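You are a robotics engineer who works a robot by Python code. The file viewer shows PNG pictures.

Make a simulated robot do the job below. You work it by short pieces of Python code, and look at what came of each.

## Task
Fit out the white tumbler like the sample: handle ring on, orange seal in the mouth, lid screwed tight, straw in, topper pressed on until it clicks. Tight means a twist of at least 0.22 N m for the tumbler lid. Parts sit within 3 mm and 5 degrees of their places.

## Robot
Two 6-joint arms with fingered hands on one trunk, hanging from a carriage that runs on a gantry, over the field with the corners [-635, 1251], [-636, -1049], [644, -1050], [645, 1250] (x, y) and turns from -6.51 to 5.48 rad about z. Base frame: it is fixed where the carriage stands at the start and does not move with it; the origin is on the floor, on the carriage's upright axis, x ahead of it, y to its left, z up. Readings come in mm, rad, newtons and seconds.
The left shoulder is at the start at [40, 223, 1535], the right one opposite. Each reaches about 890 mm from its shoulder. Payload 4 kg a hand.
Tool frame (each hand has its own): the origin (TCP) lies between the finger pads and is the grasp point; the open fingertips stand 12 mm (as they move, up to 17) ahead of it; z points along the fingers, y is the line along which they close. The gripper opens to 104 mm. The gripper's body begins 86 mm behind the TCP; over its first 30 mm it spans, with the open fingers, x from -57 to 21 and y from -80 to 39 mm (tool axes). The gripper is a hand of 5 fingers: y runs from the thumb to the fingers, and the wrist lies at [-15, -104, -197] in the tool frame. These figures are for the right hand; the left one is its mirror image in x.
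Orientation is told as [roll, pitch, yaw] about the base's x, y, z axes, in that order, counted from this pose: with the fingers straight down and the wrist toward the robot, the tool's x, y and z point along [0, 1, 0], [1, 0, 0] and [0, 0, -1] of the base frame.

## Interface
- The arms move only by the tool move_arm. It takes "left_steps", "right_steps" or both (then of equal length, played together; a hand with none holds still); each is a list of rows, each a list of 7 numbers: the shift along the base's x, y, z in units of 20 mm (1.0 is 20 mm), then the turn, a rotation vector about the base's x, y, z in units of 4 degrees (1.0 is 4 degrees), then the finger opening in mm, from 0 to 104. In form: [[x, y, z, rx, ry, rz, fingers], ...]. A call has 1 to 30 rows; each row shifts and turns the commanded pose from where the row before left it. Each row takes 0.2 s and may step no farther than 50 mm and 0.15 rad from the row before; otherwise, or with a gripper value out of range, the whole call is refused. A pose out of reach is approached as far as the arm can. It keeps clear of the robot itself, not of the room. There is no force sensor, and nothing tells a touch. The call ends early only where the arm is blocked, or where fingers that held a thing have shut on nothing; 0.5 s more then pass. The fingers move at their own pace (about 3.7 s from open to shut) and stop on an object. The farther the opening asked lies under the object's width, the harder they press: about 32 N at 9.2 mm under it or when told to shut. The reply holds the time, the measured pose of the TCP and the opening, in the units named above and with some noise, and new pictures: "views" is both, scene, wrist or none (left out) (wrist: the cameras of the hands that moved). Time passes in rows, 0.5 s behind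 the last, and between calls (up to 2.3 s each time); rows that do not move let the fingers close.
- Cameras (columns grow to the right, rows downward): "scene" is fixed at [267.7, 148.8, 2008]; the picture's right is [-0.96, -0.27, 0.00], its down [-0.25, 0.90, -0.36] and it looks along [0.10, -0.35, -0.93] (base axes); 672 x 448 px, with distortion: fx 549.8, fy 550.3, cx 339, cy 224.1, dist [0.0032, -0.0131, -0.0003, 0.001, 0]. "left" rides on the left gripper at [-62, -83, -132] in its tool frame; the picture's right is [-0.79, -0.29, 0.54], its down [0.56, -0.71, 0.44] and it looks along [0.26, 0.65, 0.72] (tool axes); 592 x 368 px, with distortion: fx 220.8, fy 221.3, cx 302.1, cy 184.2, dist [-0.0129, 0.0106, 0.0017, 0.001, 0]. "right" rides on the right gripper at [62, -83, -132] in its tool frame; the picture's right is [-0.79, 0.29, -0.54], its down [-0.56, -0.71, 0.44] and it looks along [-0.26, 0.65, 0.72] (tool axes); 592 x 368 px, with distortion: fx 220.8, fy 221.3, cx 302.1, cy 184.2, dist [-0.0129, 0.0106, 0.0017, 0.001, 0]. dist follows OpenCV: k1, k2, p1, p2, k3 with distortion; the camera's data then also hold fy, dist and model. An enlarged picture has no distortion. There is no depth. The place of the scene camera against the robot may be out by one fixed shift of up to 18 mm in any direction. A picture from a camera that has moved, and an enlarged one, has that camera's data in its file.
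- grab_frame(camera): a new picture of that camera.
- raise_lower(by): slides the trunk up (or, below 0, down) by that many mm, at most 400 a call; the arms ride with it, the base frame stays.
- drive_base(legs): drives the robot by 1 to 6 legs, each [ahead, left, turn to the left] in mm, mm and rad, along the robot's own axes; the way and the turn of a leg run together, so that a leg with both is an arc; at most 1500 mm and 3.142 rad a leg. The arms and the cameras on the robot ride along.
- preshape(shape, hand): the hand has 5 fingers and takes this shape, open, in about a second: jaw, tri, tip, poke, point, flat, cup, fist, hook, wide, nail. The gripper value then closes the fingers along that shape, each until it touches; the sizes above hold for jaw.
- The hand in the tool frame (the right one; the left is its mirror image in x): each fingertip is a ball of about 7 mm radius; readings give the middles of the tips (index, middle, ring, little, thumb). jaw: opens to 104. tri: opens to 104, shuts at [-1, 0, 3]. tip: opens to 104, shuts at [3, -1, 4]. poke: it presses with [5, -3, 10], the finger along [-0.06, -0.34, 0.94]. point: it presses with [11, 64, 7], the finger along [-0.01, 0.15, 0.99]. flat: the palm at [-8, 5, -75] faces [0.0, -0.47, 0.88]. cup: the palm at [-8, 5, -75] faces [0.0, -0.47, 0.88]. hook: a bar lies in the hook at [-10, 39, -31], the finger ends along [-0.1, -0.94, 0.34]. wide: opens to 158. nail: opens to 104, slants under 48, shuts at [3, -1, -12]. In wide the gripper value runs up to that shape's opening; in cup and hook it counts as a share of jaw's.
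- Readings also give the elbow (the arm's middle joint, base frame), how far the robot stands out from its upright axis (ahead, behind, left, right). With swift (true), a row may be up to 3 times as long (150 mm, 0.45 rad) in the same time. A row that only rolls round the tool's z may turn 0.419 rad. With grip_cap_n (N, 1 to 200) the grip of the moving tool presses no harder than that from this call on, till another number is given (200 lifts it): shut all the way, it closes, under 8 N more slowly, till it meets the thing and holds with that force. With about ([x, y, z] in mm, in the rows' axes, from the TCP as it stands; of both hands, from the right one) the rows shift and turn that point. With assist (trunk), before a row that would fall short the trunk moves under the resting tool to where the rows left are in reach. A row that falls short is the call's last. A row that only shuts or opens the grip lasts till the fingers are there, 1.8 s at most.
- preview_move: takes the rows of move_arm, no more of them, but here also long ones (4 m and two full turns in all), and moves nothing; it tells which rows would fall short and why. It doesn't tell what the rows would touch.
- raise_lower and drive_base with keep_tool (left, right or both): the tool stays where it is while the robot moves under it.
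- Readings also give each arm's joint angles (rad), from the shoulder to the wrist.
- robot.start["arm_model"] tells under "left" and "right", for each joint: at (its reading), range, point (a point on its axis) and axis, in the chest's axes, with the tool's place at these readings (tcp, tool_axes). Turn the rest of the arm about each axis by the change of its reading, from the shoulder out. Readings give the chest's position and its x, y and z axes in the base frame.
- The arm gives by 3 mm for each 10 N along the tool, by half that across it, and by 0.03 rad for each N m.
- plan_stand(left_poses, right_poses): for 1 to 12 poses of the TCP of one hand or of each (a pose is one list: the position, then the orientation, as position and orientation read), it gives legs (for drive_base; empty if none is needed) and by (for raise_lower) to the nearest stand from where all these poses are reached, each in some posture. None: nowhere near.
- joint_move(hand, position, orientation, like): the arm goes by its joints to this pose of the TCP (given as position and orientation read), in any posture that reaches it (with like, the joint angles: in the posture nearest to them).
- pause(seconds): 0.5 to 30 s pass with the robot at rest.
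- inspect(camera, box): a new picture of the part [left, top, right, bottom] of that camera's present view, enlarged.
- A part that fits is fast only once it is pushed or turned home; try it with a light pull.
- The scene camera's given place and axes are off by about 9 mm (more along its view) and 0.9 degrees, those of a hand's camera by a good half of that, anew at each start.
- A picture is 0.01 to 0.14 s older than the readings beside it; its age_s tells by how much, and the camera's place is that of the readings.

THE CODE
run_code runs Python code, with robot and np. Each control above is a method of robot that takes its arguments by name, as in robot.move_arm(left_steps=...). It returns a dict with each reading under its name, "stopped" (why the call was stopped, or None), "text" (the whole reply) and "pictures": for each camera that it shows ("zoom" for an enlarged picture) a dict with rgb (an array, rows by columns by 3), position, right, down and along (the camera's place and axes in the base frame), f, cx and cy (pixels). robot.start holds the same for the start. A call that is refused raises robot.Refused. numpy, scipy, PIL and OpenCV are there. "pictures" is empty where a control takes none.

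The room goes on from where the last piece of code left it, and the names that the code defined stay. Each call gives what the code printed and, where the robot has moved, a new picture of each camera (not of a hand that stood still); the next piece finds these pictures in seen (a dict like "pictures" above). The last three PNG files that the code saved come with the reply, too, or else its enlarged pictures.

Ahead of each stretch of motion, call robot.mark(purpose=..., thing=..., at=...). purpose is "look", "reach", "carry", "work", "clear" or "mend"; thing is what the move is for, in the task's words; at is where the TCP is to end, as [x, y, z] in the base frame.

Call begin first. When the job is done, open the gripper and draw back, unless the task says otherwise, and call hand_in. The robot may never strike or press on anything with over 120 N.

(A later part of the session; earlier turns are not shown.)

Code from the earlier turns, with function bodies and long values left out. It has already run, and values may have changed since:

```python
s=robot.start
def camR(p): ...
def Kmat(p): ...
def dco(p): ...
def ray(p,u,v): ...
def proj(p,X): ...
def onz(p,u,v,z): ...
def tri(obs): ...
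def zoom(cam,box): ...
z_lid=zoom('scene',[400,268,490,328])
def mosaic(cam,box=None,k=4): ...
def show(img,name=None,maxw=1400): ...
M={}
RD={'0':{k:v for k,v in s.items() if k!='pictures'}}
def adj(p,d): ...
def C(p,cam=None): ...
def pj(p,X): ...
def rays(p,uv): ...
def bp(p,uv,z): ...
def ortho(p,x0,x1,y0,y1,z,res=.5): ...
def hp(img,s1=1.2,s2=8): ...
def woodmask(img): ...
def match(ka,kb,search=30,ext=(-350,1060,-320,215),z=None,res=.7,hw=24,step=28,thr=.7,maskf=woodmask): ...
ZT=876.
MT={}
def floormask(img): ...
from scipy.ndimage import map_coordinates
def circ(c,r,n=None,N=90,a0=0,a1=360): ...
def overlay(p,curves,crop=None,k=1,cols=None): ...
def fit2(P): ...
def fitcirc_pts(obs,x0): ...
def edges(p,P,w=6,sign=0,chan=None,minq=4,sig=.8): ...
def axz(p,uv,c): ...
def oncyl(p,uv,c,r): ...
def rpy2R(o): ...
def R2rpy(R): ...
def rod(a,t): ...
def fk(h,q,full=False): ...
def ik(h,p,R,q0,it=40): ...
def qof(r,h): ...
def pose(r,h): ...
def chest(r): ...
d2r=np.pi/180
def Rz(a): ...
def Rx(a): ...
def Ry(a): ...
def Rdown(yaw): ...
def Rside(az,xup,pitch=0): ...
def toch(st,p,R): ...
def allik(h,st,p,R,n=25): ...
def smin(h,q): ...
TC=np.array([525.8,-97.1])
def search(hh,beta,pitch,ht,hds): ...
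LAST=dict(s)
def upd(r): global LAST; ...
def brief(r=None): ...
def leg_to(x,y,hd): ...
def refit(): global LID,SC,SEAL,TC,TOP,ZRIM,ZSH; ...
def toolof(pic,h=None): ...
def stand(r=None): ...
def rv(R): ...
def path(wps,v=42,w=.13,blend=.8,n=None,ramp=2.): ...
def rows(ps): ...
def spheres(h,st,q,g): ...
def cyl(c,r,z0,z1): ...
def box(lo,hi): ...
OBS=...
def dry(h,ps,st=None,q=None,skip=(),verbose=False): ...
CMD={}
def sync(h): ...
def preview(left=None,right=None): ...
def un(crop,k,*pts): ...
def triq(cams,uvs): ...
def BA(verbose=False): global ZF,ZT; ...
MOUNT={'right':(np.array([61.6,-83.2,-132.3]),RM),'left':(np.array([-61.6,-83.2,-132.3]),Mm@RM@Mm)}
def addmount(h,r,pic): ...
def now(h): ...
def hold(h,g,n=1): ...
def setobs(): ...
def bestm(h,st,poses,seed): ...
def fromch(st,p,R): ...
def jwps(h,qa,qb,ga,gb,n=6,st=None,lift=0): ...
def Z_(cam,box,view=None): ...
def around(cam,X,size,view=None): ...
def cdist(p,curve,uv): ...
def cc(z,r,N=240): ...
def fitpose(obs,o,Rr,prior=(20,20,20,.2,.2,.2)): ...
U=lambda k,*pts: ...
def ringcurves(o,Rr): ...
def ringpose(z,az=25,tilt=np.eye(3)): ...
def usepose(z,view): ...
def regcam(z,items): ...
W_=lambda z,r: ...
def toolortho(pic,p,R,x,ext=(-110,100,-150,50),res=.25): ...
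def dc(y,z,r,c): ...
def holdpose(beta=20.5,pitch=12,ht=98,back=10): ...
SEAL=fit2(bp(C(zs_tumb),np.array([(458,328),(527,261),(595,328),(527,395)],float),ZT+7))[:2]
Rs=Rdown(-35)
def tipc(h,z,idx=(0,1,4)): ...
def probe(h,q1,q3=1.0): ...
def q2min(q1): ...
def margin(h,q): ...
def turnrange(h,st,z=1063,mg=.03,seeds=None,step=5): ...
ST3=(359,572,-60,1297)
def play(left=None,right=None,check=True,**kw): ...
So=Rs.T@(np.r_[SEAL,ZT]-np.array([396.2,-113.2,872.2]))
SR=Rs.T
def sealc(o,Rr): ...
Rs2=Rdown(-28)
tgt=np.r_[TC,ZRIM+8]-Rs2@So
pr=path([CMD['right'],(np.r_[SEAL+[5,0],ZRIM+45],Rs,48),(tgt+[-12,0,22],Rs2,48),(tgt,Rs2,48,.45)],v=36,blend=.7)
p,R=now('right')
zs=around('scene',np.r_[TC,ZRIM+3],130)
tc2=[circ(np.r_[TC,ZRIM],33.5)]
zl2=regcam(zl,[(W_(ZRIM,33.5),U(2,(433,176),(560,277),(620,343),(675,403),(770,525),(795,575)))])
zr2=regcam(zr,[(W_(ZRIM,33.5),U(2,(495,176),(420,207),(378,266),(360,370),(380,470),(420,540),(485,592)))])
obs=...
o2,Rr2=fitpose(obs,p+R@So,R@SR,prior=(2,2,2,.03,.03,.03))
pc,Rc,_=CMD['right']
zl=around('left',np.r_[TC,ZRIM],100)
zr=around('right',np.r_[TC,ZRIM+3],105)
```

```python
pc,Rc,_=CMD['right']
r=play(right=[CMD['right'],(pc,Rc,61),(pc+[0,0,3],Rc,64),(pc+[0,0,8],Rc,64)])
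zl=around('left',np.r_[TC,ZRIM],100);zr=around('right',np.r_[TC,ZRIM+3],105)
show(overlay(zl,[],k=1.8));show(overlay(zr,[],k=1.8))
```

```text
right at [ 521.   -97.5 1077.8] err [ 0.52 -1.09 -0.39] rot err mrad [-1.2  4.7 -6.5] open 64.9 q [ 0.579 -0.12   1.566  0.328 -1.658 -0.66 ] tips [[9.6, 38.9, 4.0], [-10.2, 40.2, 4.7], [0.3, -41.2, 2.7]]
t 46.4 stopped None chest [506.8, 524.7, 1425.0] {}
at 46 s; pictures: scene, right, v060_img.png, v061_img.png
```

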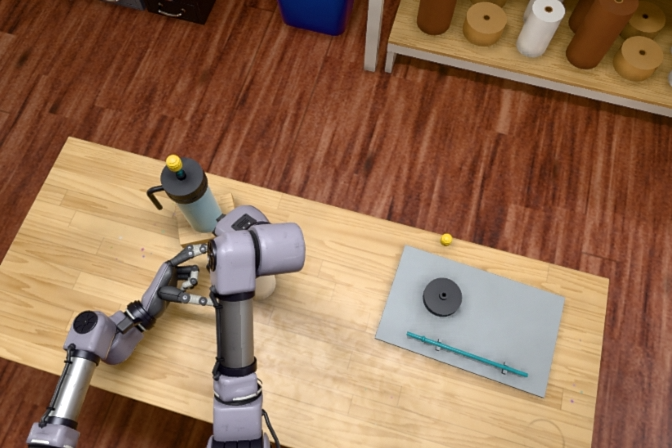

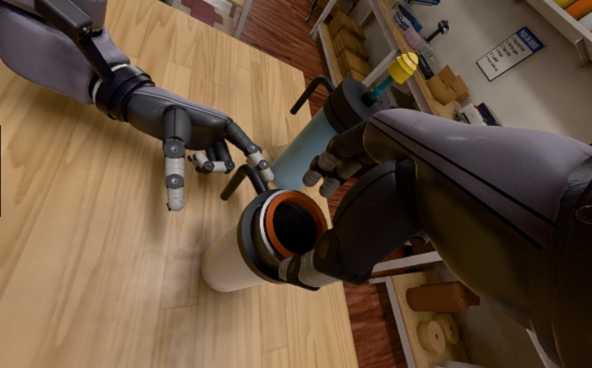

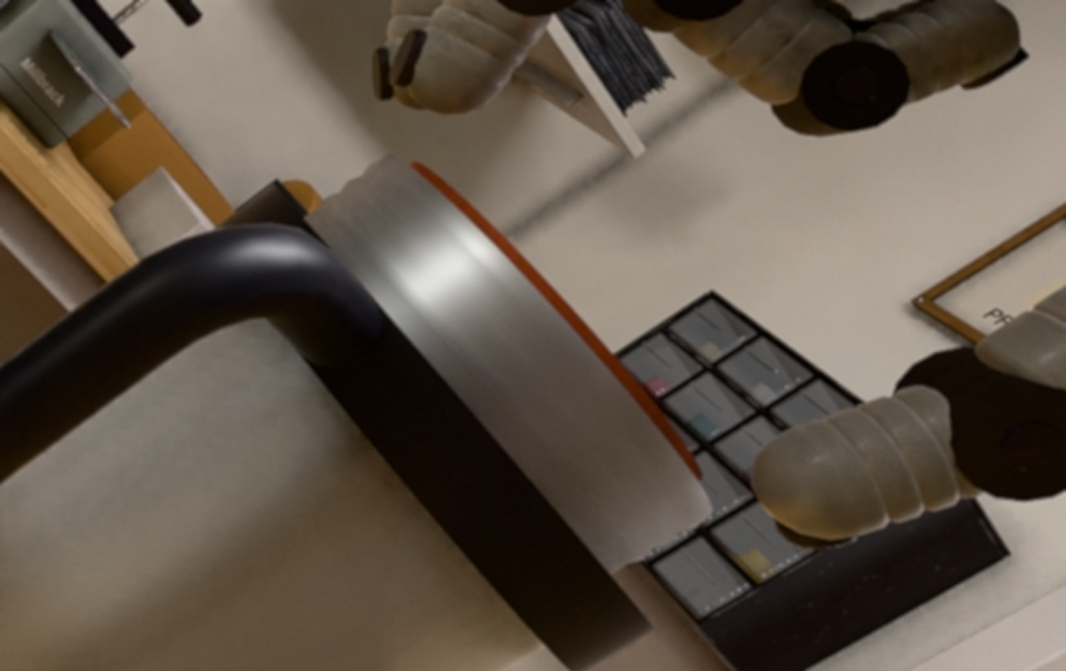

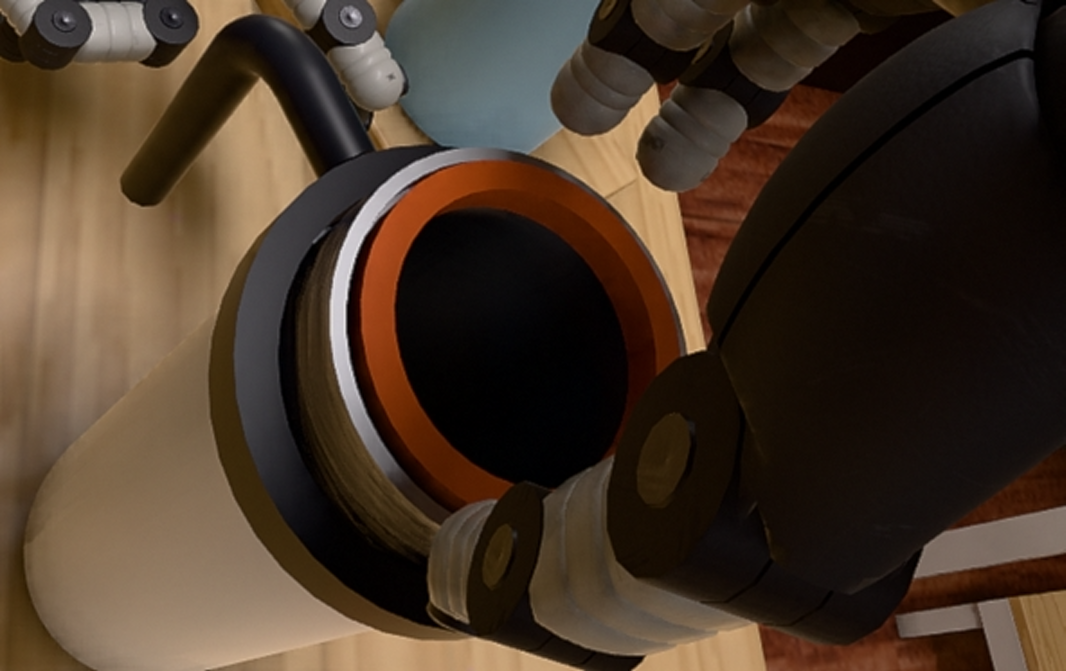

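```python
R4=C(M['R4']);azc=np.degrees(np.arctan2(*(TC-R4['position'][:2])[::-1]))
zz=np.arange(3,-10,-.25);prof=[]
for z in zz:
    uv=pj(R4,circ(np.r_[TC,ZRIM+z],31.0,N=20,a0=azc-20,a1=azc+20));prof.append(map_coordinates(R4['rgb'].mean(2),uv.T[::-1],order=1).mean())
print([(float(z),int(v)) for z,v in zip(zz,prof)])
azc=np.degrees(np.arctan2(*(zl['position'][:2]-TC)[::-1]));im=np.asarray(zl['rgb']).astype(float)
for rr in(33.5,29.8):
    zz=np.arange(5,-2,-.25);print(rr,[(float(z),int(map_coordinates(im[...,0]/(im[...,2]+10),pj(zl,circ(np.r_[TC,ZRIM+z],rr,N=20,a0=azc-10,a1=azc+10)).T[::-1],order=1).mean()*10)) for z in zz])
```

```text
[(3.0, 99), (2.75, 99), (2.5, 97), (2.25, 102), (2.0, 119), (1.75, 133), (1.5, 136), (1.25, 135), (1.0, 134), (0.75, 137), (0.5, 137), (0.25, 121), (0.0, 99), (-0.25, 87), (-0.5, 88), (-0.75, 89), (-1.0, 89), (-1.25, 88), (-1.5, 87), (-1.75, 87), (-2.0, 85), (-2.25, 84), (-2.5, 81), (-2.75, 79), (-3.0, 76), (-3.25, 74), (-3.5, 71), (-3.75, 68), (-4.0, 66), (-4.25, 63), (-4.5, 60), (-4.75, 58), (-5.0, 54), (-5.25, 50), (-5.5, 56), (-5.75, 82), (-6.0, 109), (-6.25, 120), (-6.5, 121), (-6.75, 122), (-7.0, 124), (-7.25, 127), (-7.5, 130), (-7.75, 132), (-8.0, 134), (-8.25, 139), (-8.5, 145), (-8.75, 128), (-9.0, 85), (-9.25, 39), (-9.5, 22), (-9.75, 21)]
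33.5 [(5.0, 11), (4.75, 11), (4.5, 11), (4.25, 11), (4.0, 11), (3.75, 11), (3.5, 11), (3.25, 14), (3.0, 27), (2.75, 53), (2.5, 70), (2.25, 58), (2.0, 32), (1.75, 16), (1.5, 11), (1.25, 10), (1.0, 10), (0.75, 10), (0.5, 10), (0.25, 10), (0.0, 10), (-0.25, 10), (-0.5, 10), (-0.75, 10), (-1.0, 10), (-1.25, 10), (-1.5, 10), (-1.75, 10)]
29.8 [(5.0, 11), (4.75, 11), (4.5, 11), (4.25, 11), (4.0, 11), (3.75, 12), (3.5, 19), (3.25, 39), (3.0, 64), (2.75, 67), (2.5, 47), (2.25, 23), (2.0, 13), (1.75, 11), (1.5, 10), (1.25, 10), (1.0, 10), (0.75, 10), (0.5, 10), (0.25, 10), (0.0, 10), (-0.25, 10), (-0.5, 10), (-0.75, 10), (-1.0, 10), (-1.25, 10), (-1.5, 10), (-1.75, 10)]
at 46 s; pictures: none, as the robot has not moved
```

```python
sync('left');S2=stand();q0=qof(LAST,'left');pL,RL,_=CMD['left']
def lerp(a,b,t): return tuple(np.array(a)+(np.array(b)-np.array(a))*t)
for dx in(0,30,60,90,120):
    P=pL+dx*np.array([np.cos(22*d2r),np.sin(22*d2r),0]);out=[]
    for t,z in((0,1425),(0,1297),(.5,1425),(.5,1297),(1,1425),(1,1297)):
        st=(*lerp(S2[:3],ST3[:3],t),z);q,e=ik('left',*toch(st,P,RL),q0,80);out.append((t,z,round(float(margin('left',q)),2),round(float(q[2]),2),'ok' if e<1e-3 else 'NO'))
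    print(dx,out)
for y in(20,35,50,65): print('lid',y,ik('right',*toch(ST3,np.r_[LID,885],Rdown(ST3[2]+y)),[.6,.3,1.2,.3,-1.3,-.6]))
q=np.array([.8,0,1.4,.3,-1.5,-.8])
for z in(1063,1080,1100):
    print(z,turnrange('right',ST3,z,seeds=[(15,[.7,-.1,1.4,0,-1.5,-.2])]))
L2=C(M['L2']);lc=lambda c,z0,h=22:[circ(np.r_[c,z0+h],40.2),circ(np.r_[c,z0],40.2),circ(np.r_[c,z0+h+8],9.1),circ(np.r_[c,z0+h+8],4.75)]
show(overlay(L2,lc(LID,ZT+8),crop=40,k=1.8));show(overlay(C(M['L4']),lc(LID,ZT+8),crop=40,k=3));show(overlay(C(z_lid),lc(LID,ZT+8),crop=40,k=2))
```

```text
0 [(0, 1425, -0.0, 1.06, 'ok'), (0, 1297, -0.33, 1.57, 'ok'), (0.5, 1425, 0.25, 0.45, 'NO'), (0.5, 1297, -0.11, 1.32, 'ok'), (1, 1425, 0.02, 0.06, 'NO'), (1, 1297, 0.17, 0.83, 'ok')]
30 [(0, 1425, 0.08, 1.12, 'ok'), (0, 1297, -0.19, 1.62, 'ok'), (0.5, 1425, 0.3, 0.38, 'ok'), (0.5, 1297, 0.01, 1.35, 'ok'), (1, 1425, 0.02, 0.06, 'NO'), (1, 1297, 0.22, 0.85, 'ok')]
60 [(0, 1425, 0.18, 1.16, 'ok'), (0, 1297, -0.04, 1.66, 'ok'), (0.5, 1425, 0.34, 0.57, 'ok'), (0.5, 1297, 0.13, 1.38, 'ok'), (1, 1425, 0.02, 0.06, 'NO'), (1, 1297, 0.27, 0.86, 'ok')]
90 [(0, 1425, 0.3, 1.2, 'ok'), (0, 1297, 0.12, 1.69, 'ok'), (0.5, 1425, 0.38, 0.61, 'ok'), (0.5, 1297, 0.27, 1.39, 'ok'), (1, 1425, 0.02, 0.06, 'NO'), (1, 1297, 0.32, 0.85, 'ok')]
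120 [(0, 1425, 0.42, 1.22, 'ok'), (0, 1297, 0.29, 1.72, 'ok'), (0.5, 1425, 0.43, 0.61, 'ok'), (0.5, 1297, 0.38, 1.4, 'ok'), (1, 1425, 0.02, 0.06, 'NO'), (1, 1297, 0.38, 0.82, 'ok')]
lid 20 (array([ 0.356,  0.809,  1.26 ,  1.117, -1.166, -0.626]), np.float64(3.207204086720614e-05))
lid 35 (array([ 0.502,  0.784,  1.073,  1.206, -1.326, -0.991]), np.float64(3.692383906433975e-06))
lid 50 (array([ 0.715,  0.732,  0.789,  1.162, -1.503, -1.363]), np.float64(6.0477408625288034e-06))
lid 65 (array([ 1.059,  0.656,  0.279,  0.932, -1.608, -1.826]), np.float64(0.07036372333630583))
1063 (200, [100, -100], 0)
1080 (185, [90, -95], 0)
1100 (170, [80, -90], 0)
at 46 s; pictures: v062_img.png, v063_img.png, v064_img.png
```

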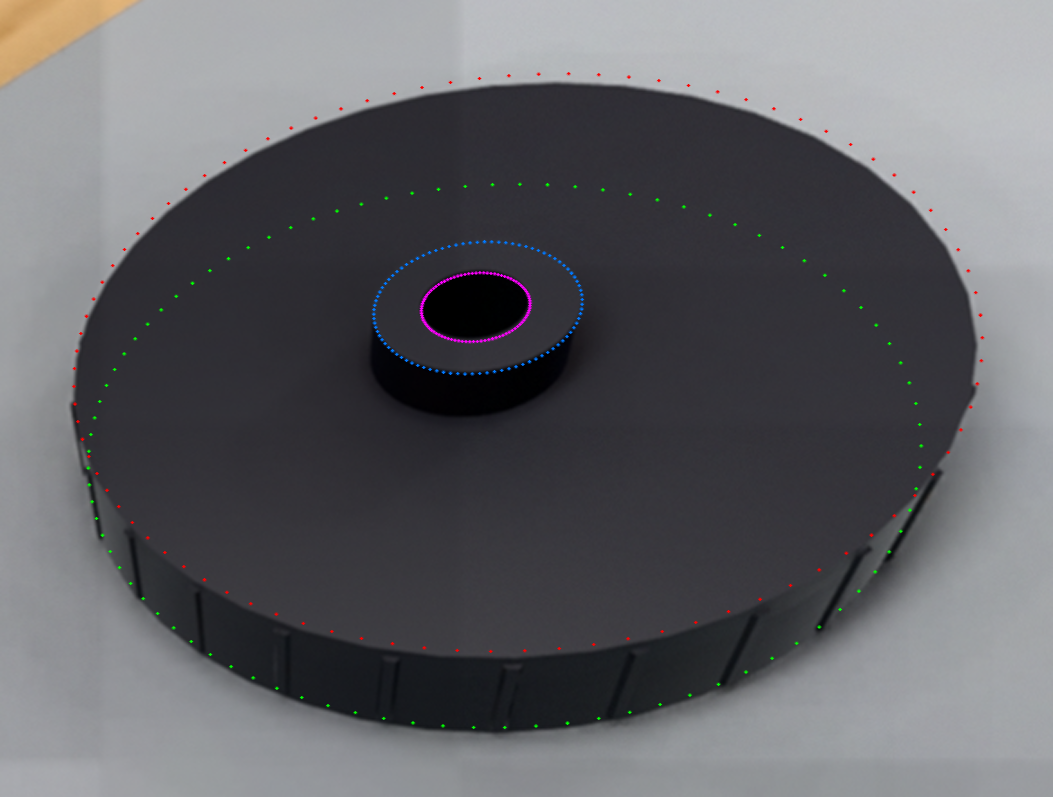

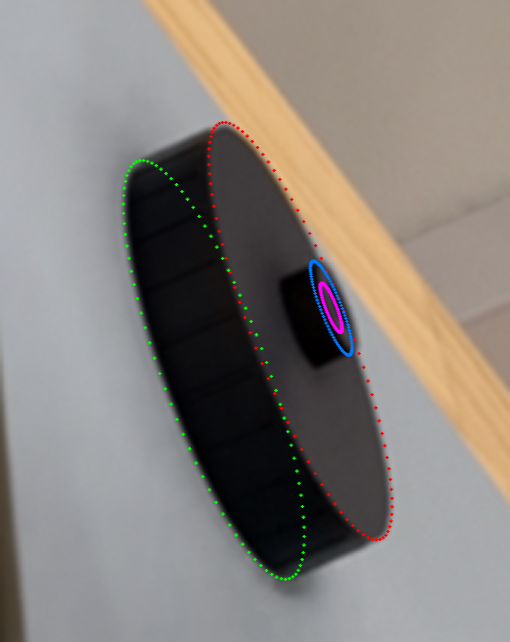

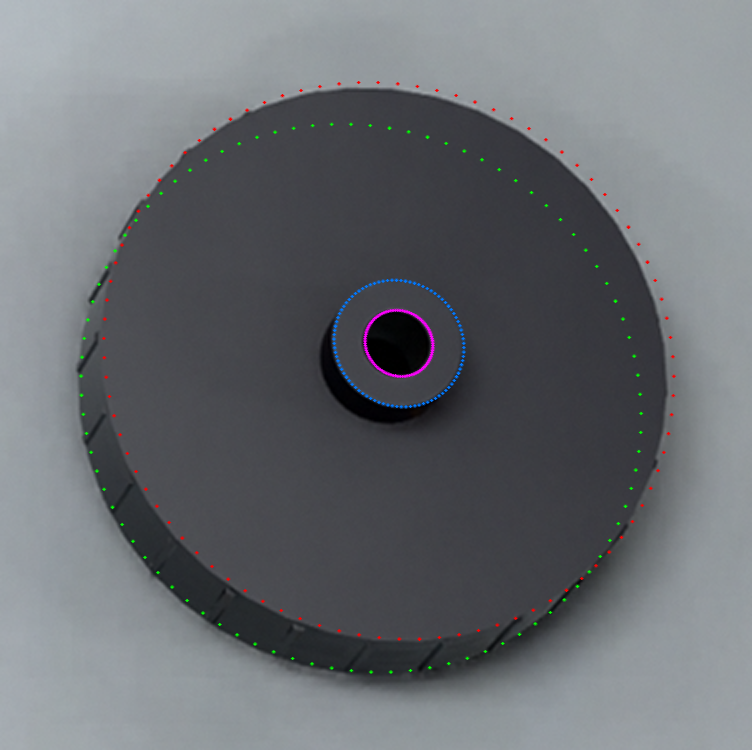

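```python
LID=np.array([131.7,-171.9]);Rl=Rdown(-30)
robot.mark(purpose='reach',thing='lid',at=[float(LID[0]),float(LID[1]),883.5])
tg=fromch(S2,*toch(ST3,np.r_[LID,945],Rl));print(tg[0])
pr=path([CMD['right'],(CMD['right'][0]+[-25,0,25],CMD['right'][1],70),(*tg,98)],v=44,blend=.5)
pl=path([CMD['left'],(pL+85*np.array([np.cos(22*d2r),np.sin(22*d2r),0]),RL,95)],n=len(pr)-1);pl=[(a,b,95) for a,b,c in pl]
dry('right',pr);dry('left',pl)
r=play(left=pl,right=pr)
r=upd(robot.raise_lower(by=float(ST3[3]-stand()[3]),keep_tool='left'));brief();print({k:v for k,v in r.items() if k not in s and k!='pictures'})
```

```text
[  96.816 -136.334 1073.   ]
right 12 rows; ik err 0.0001 margin 0.28 dq 0.12 q [ 0.45  0.88  1.28  1.23 -1.34 -0.75] {'tumbler': (7.0, 'middle', 0)}
left 12 rows; ik err 0.0000 margin -0.00 dq 0.02 q [ 0.25 -0.05  1.19  1.59 -0.76 -0.21] {'tumbler': (43.0, 'index', 0), 'sample': (45.2, 'kn', 0), 'board': (33.7, 'little', 1), 'table': (52.5, 'little', 0)}
left at [670.5 -31.8 968.3] err [-2.04 -0.46 -0.63] rot err mrad [-0.5  0.1 -0.8] open 95.1 q [ 0.25  -0.054  1.189  1.588 -0.756 -0.218] tips [[-11.0, 53.7, 4.5], [10.0, 55.1, 3.9], [-0.8, -55.8, 1.9]]
right at [  95.5 -137.8 1073.2] err [-1.33 -1.42  0.19] rot err mrad [-0.7  2.2  3.2] open 98.0 q [ 0.457  0.873  1.271  1.227 -1.347 -0.757] tips [[10.8, 54.0, 3.2], [-9.4, 55.8, 3.9], [-0.3, -56.4, 2.1]]
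t 49.3 stopped None chest [506.8, 524.8, 1425.1] {}
t 51.6 stopped None base [506.8, 523.9, -1.306] chest [506.8, 524.9, 1297.0]
left [669.8, -32.2, 969.0] [-1.486, -0.031, -1.159] 95.1 tri [ 0.168 -0.152  1.688  1.087 -0.85   0.351]
right [95.8, -138.7, 944.7] [-0.002, -0.001, -0.78] 98.0 tri [ 0.454  0.871  1.276  1.225 -1.346 -0.752]
{}
at 52 s; pictures: scene, right, left
```

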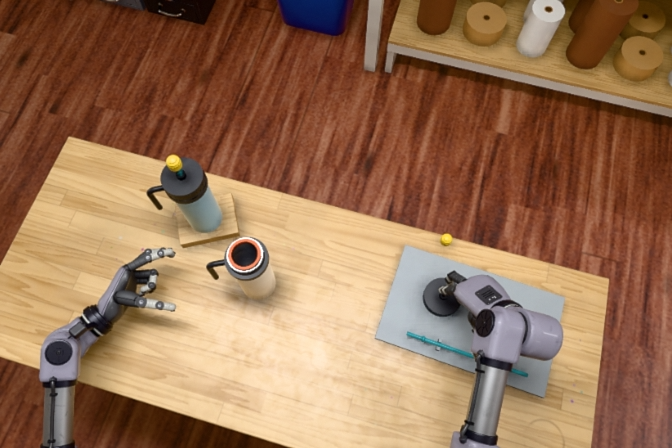

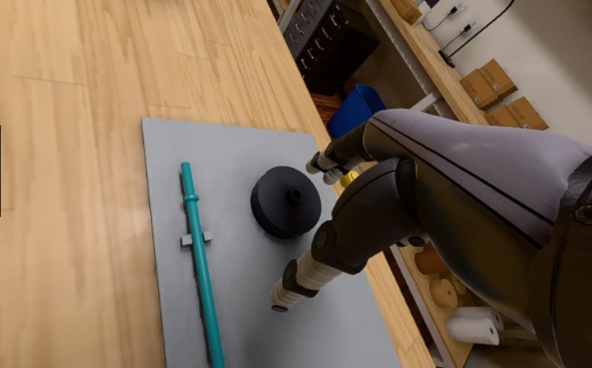

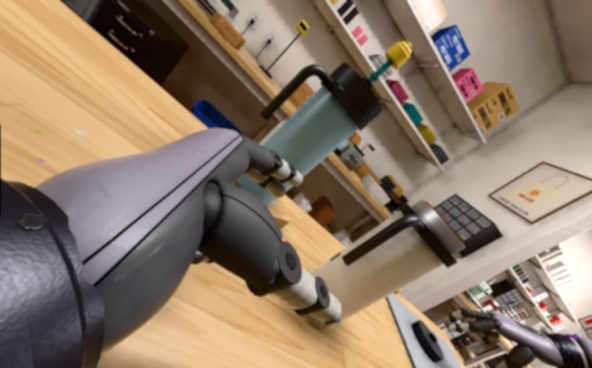

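```python
M['R5']=mosaic('right',[0,0,380,368],4);M['L5']=mosaic('left',[0,0,480,300],4);RD['5']=dict(LAST)
zs_t=around('scene',np.r_[TC+[15,5],ZRIM-10],110)
lg=leg_to(*ST3[:3]);print(lg)
r=upd(robot.drive_base(legs=[lg],keep_tool='left'));brief();print({k:v for k,v in r.items() if k not in s and k!='pictures'})
sync('left');sync('right');st=stand();print(st,toch(st,np.r_[TC,0],np.eye(3))[0])
qh,e=ik('left',*toch(st,*holdpose()),qof(LAST,'left'));print(qh,e,margin('left',qh),turnrange('right',st,1063,seeds=[(15,[.7,-.1,1.4,0,-1.5,-.2])]))
MT['S0','R5']=match('S0','R5',6);MT['S0','L5']=match('S0','L5',8)
show(overlay(zs_t,[circ(np.r_[TC,ZRIM],33.5)],k=1.5))
show(overlay(C(M['L5']),[circ(np.r_[SC,z],r_) for z,r_ in((1057,41.5),(1068,41.5),(1073,40),(1093.5,40),(1103,9),(1138,12.4))],crop=70,k=2.2))
```

```text
[-100.54418442040637, -118.69573318404642, 0.2586096842561143]
t 55.5 stopped None base [362.5, 572.0, -1.054] chest [359.5, 574.4, 1296.7]
left [669.0, -30.7, 968.4] [-1.489, -0.031, -1.157] 95.1 tri [ 0.712 -0.091  0.86   1.443 -0.969 -0.037]
right [130.6, -171.4, 944.7] [-0.003, 0.0, -0.525] 98.0 tri [ 0.456  0.869  1.272  1.223 -1.346 -0.756]
{}
(np.float64(359.5), np.float64(574.4), np.float64(-60.179078754549224), np.float64(1296.7)) [  662.368  -194.873 -1296.7  ]
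[ 0.875 -0.338  0.548  1.236 -0.781 -0.125] 2.2400755746296224e-05 0.06337383198537055 (200, [100, -100], 0)
S0 R5 36 35 mean shift [-0.924  0.359  0.   ]
S0 L5 23 23 mean shift [-0.016 -0.363  0.   ]
at 56 s; pictures: scene, right, v065_img.png, v066_img.png
```

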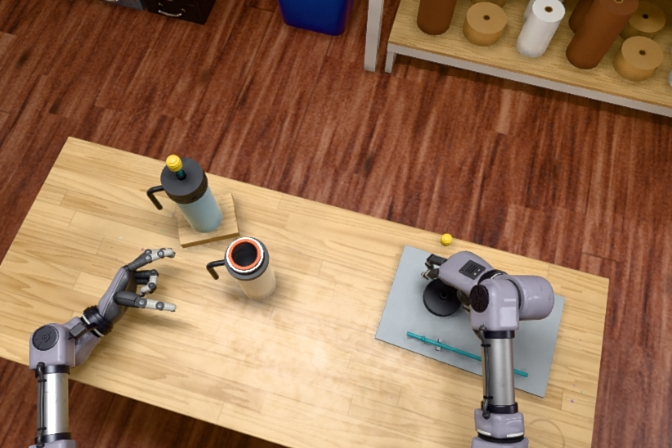

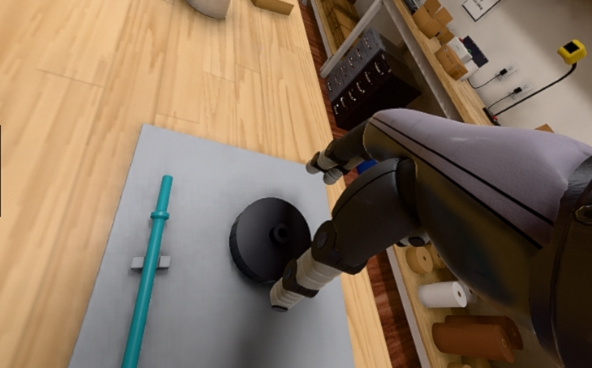

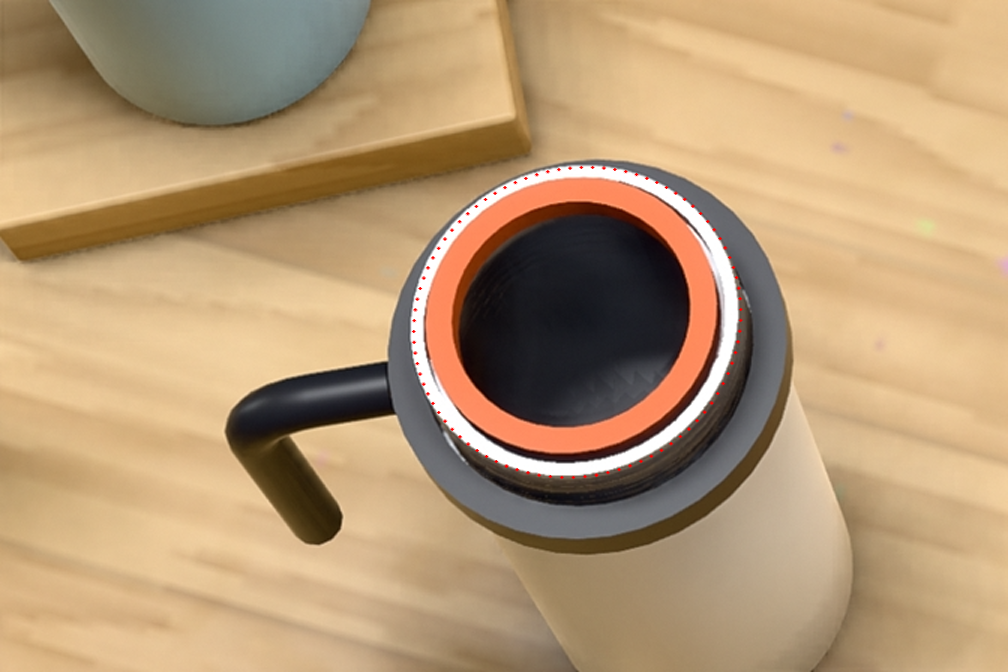

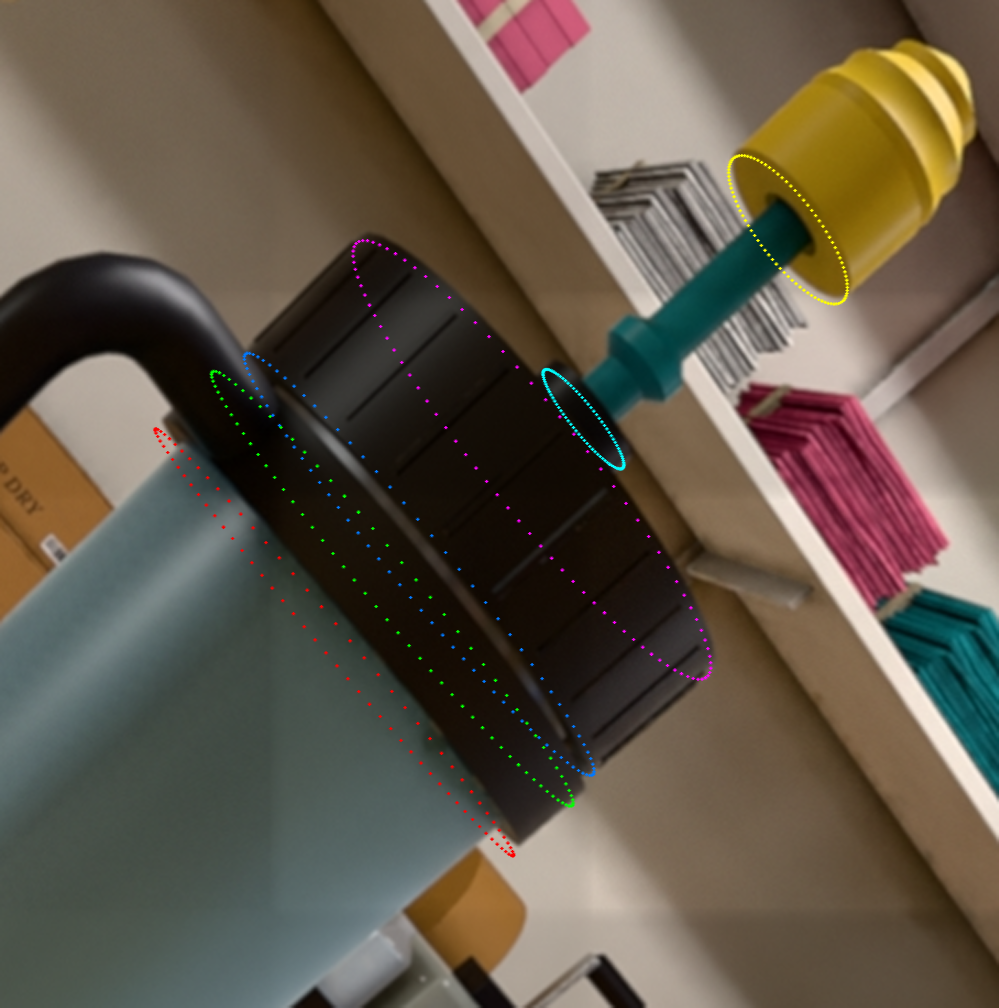

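```python
TC=fit2(bp(zs_t,U(1.5,(409,330),(440,425),(560,479),(680,425),(739,310),(700,210),(590,166),(460,218)),ZRIM))[:2];print(TC)
P=bp(zs_t,U(1.5,(390,388),(300,402)),ZSH+5.7);print(np.degrees(np.arctan2(*(P[:,:2]-TC).T[::-1])));hb=bp(zs_t,U(1.5,(318,521)),ZT+98.7)[0];print(hb,np.degrees(np.arctan2(*(hb[:2]-TC)[::-1])),np.linalg.norm(hb[:2]-TC))
OBS['tumbler']=cyl(TC,37,0,ZRIM)
pl=path([CMD['left'],(*holdpose(back=75,ht=98,beta=21.5),95),(*holdpose(back=11,ht=97),88,.6)],v=30)
gl=np.r_[LID,883]
pr=path([CMD['right'],(gl,Rl,90)],n=len(pl)-1)
dry('left',pl);dry('right',pr)
r=play(left=pl,right=pr)
zs=around('scene',np.r_[TC+[35,15],ZSH-50],170);zr=around('right',np.r_[LID,885],140);zl=around('left',np.r_[TC+[30,10],ZT+125],170)
show(overlay(zs,[circ(np.r_[TC,ZRIM],33.5)],k=1.5));show(overlay(zr,lc(LID,868.3,20.5),k=1.6));show(overlay(zl,[],k=1.6))
```

```text
[520.652 -97.127]
[26.989 26.46 ]
[585.821 -63.939 959.137] 26.987863752961534 73.13328434348593
left 9 rows; ik err 0.0001 margin 0.07 dq 0.08 q [ 0.88 -0.33  0.54  1.25 -0.78 -0.14] {'table': (42.1, 'little', 9), 'board': (25.1, 'little', 4), 'sample': (39.4, 'kn', 5), 'tumbler': (7.3, 'index', 9)}
right 9 rows; ik err 0.0001 margin 0.66 dq 0.02 q [ 0.47  0.78  1.12  1.18 -1.27 -0.89] {'lid': (4.0, 'thumb', 9), 'mat': (3.6, 'middle', 9), 'table': (11.6, 'middle', 9), 'straw': (50.4, 'thumb', 7), 'topper': (43.3, 'little', 9)}
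left at [531.3 -92.3 957.5] err [0.31 0.93 0.03] rot err mrad [-3.7  2.6 -0.9] open 89.0 q [ 0.874 -0.333  0.545  1.248 -0.784 -0.136] tips [[-10.2, 51.1, 3.7], [10.2, 50.8, 3.9], [0.6, -51.7, 2.9]]
right at [ 132.7 -171.8  883.1] err [1.   0.08 0.1 ] rot err mrad [-2.5  2.7 -0.5] open 89.0 q [ 0.466  0.782  1.122  1.173 -1.271 -0.885] tips [[10.7, 51.4, 4.0], [-9.8, 51.9, 3.7], [0.8, -51.2, 3.3]]
t 57.8 stopped None chest [359.5, 574.7, 1296.7] {}
at 58 s; pictures: scene, right, left, v067_img.png, v068_img.png, v069_img.png
```

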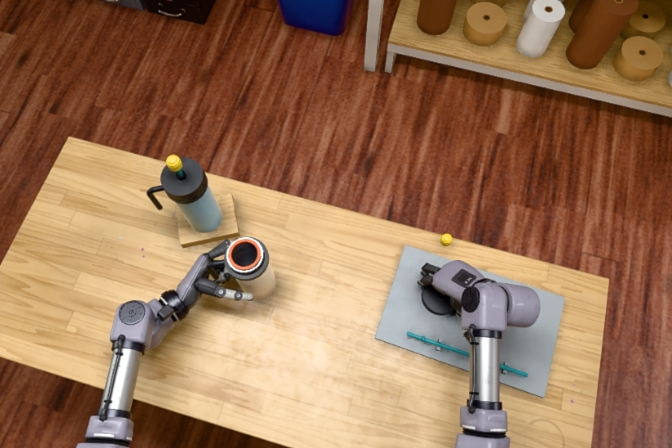

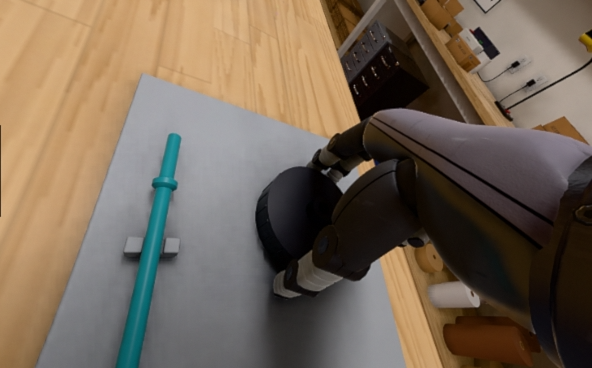

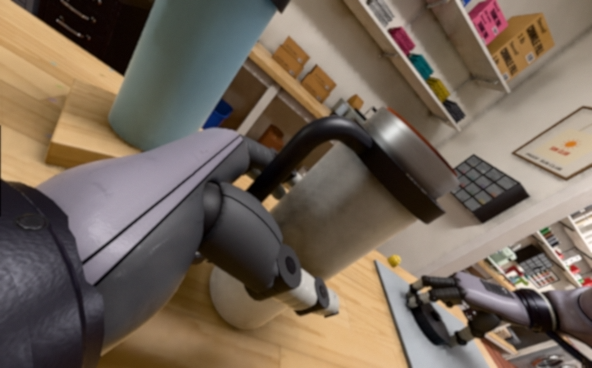

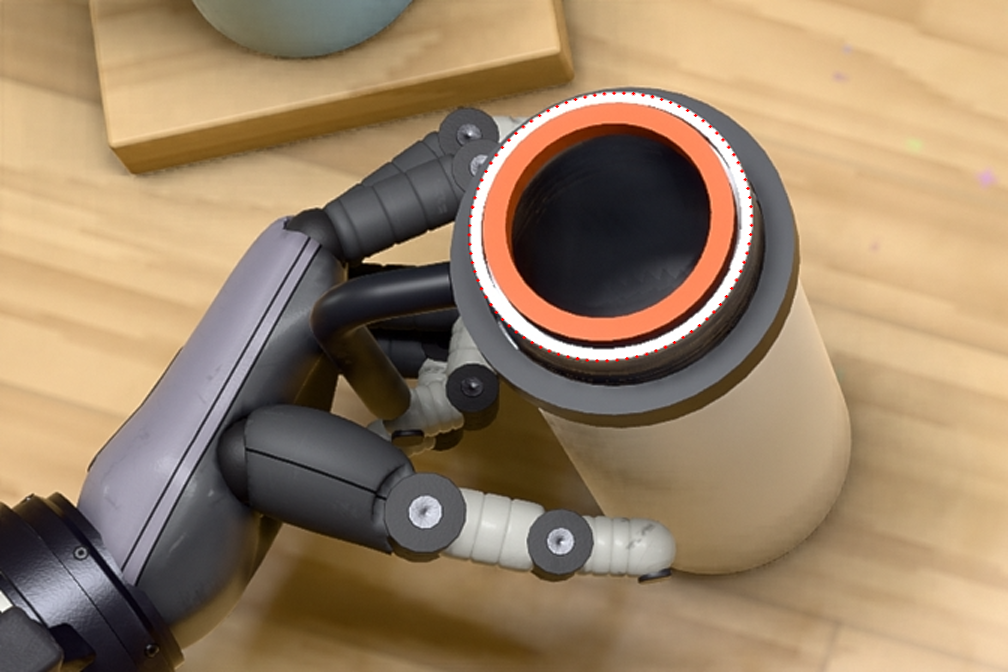

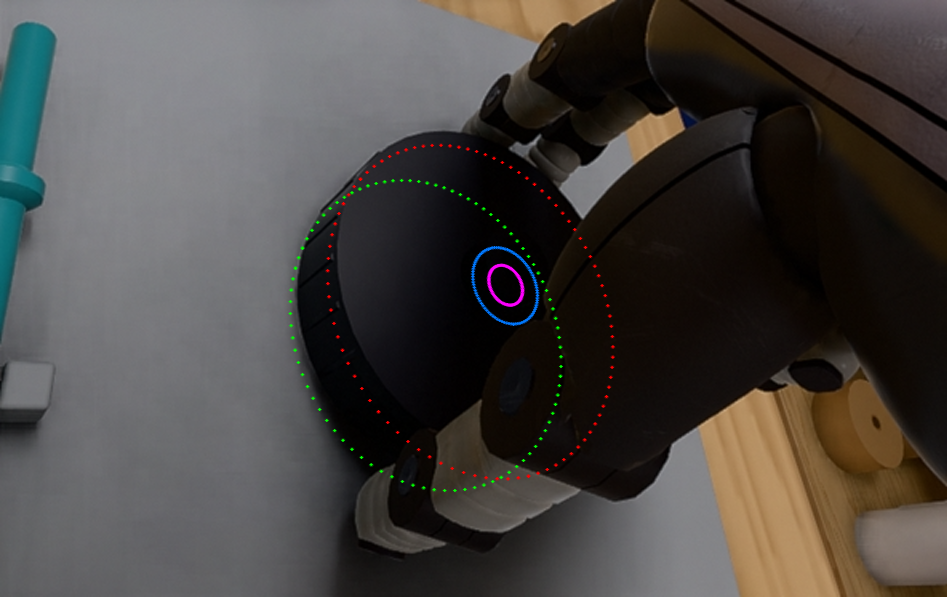

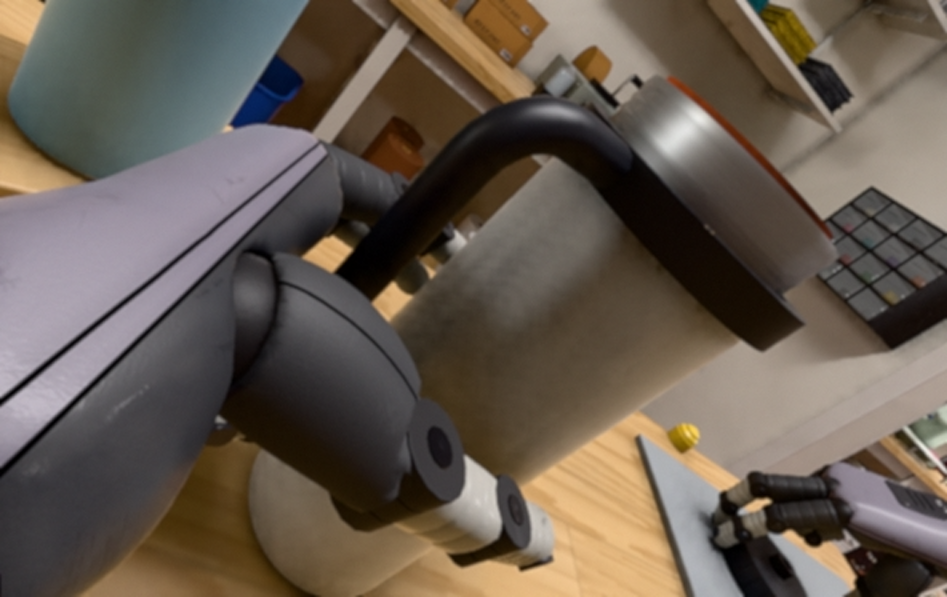

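```python
def fused(z):
    h=z['cam'];p,R=now(h);z=dict(z);z['position']=p+R@MOUNT[h][0];z['right'],z['down'],z['along']=MOUNT[h][1]@R.T;return z
def Z_(cam,box,view=None):
    z=zoom(cam,box);z['cam']=cam
    return C(z if cam=='scene' else fused(z))
def bright(z,g=.55): z=dict(z);z['rgb']=(255*(np.asarray(z['rgb'])/255.)**g).astype(np.uint8);return z
zr0=zr;zr=around('right',np.r_[LID,885],140);print(zr['position']-zr0['position'])
M['R6']=fused(mosaic('right',[0,0,300,368],4));RD['6']=dict(LAST)
zs=around('scene',np.r_[LID,885],150)
show(overlay(bright(zr),lc(LID,868.3,20.5)[:2]+tipc('right',zr),k=1.8));show(overlay(bright(zs,.7),lc(LID,868.3,20.5)[:2]+tipc('right',zs),k=1.5))
```

```text
[-0.352  0.268 -0.323]
at 58 s; pictures: v070_img.png, v071_img.png
```

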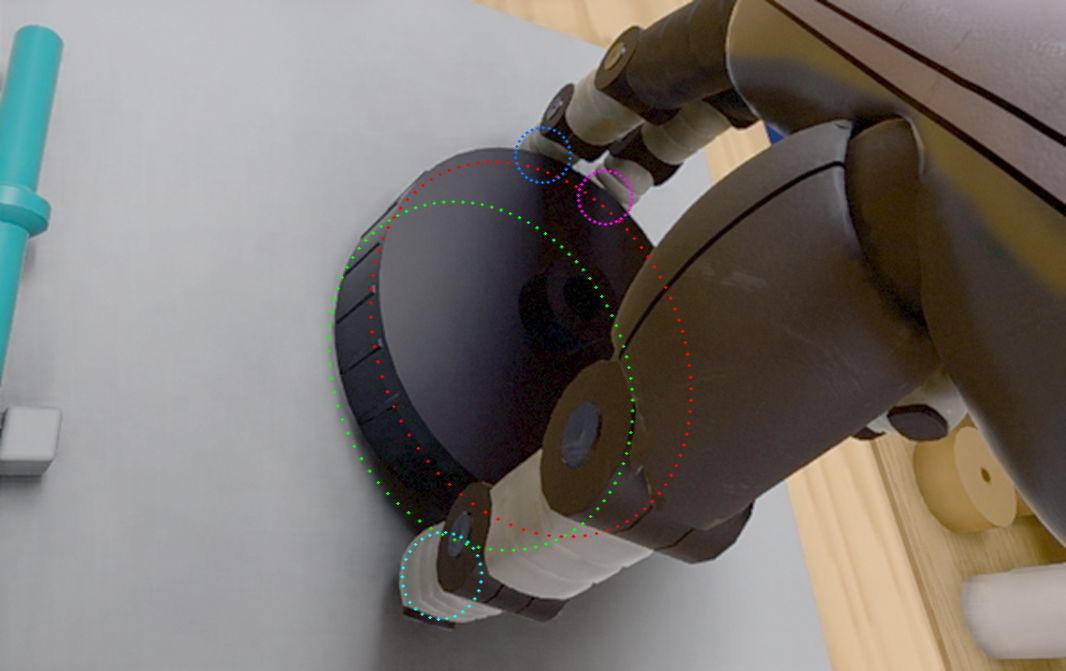

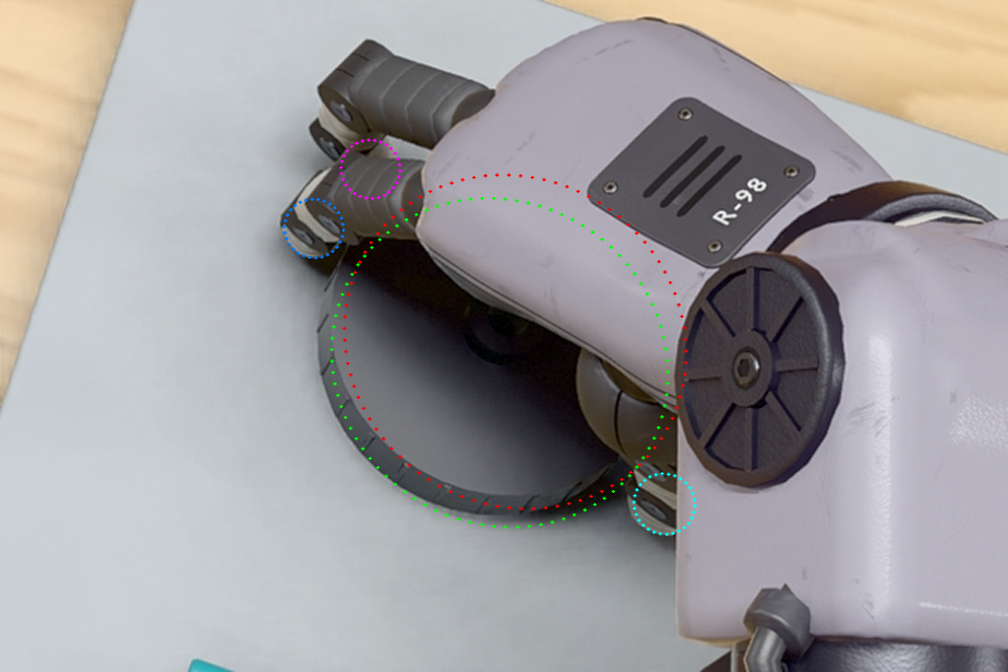

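```python
h2=holdpose(back=8,ht=97);h2=(h2[0]-[.2,.6,0],h2[1]);g2=gl+Rl[:,1]*1.5
pl=[CMD['left']]+[(*h2,g) for g in(84,80,76,72,68,64,60,60)]
pr=[CMD['right']]+[(g2,Rl,g) for g in(86,82,78,74,70,66,66,66)]
r=play(left=pl,right=pr,grip_cap_n=25)
zs=around('scene',np.r_[TC+[35,15],ZSH-50],170);zr=around('right',np.r_[LID,885],140);zl=around('left',np.r_[TC,ZT+110],290)
tc=[circ(np.r_[TC,ZRIM],33.5),circ(np.r_[TC,ZT],36.6)]
show(overlay(zs,tc,k=1.5));show(overlay(bright(zr),lc(LID,868.3,20.5)[:2],k=1.6));show(overlay(zl,tc,k=1.8))
```

```text
left at [529.6 -95.1 957.3] err [ 1.62 -0.13 -0.12] rot err mrad [-2.2  1.4 -2.4] open 63.7 q [ 0.913 -0.332  0.471  1.292 -0.771 -0.182] tips [[-8.4, 42.3, 3.8], [9.6, 41.0, 3.9], [-0.1, -38.7, 2.8]]
right at [ 134.1 -172.6  882.8] err [ 1.1   0.08 -0.2 ] rot err mrad [-1.7  2.5  0.1] open 73.5 q [ 0.469  0.778  1.119  1.169 -1.271 -0.885] tips [[9.2, 43.1, 3.8], [-10.2, 42.8, 5.0], [-1.3, -43.3, 3.0]]
t 60.5 stopped None chest [359.7, 574.5, 1296.7] {}
at 60 s; pictures: scene, right, left, v072_img.png, v073_img.png, v074_img.png
```

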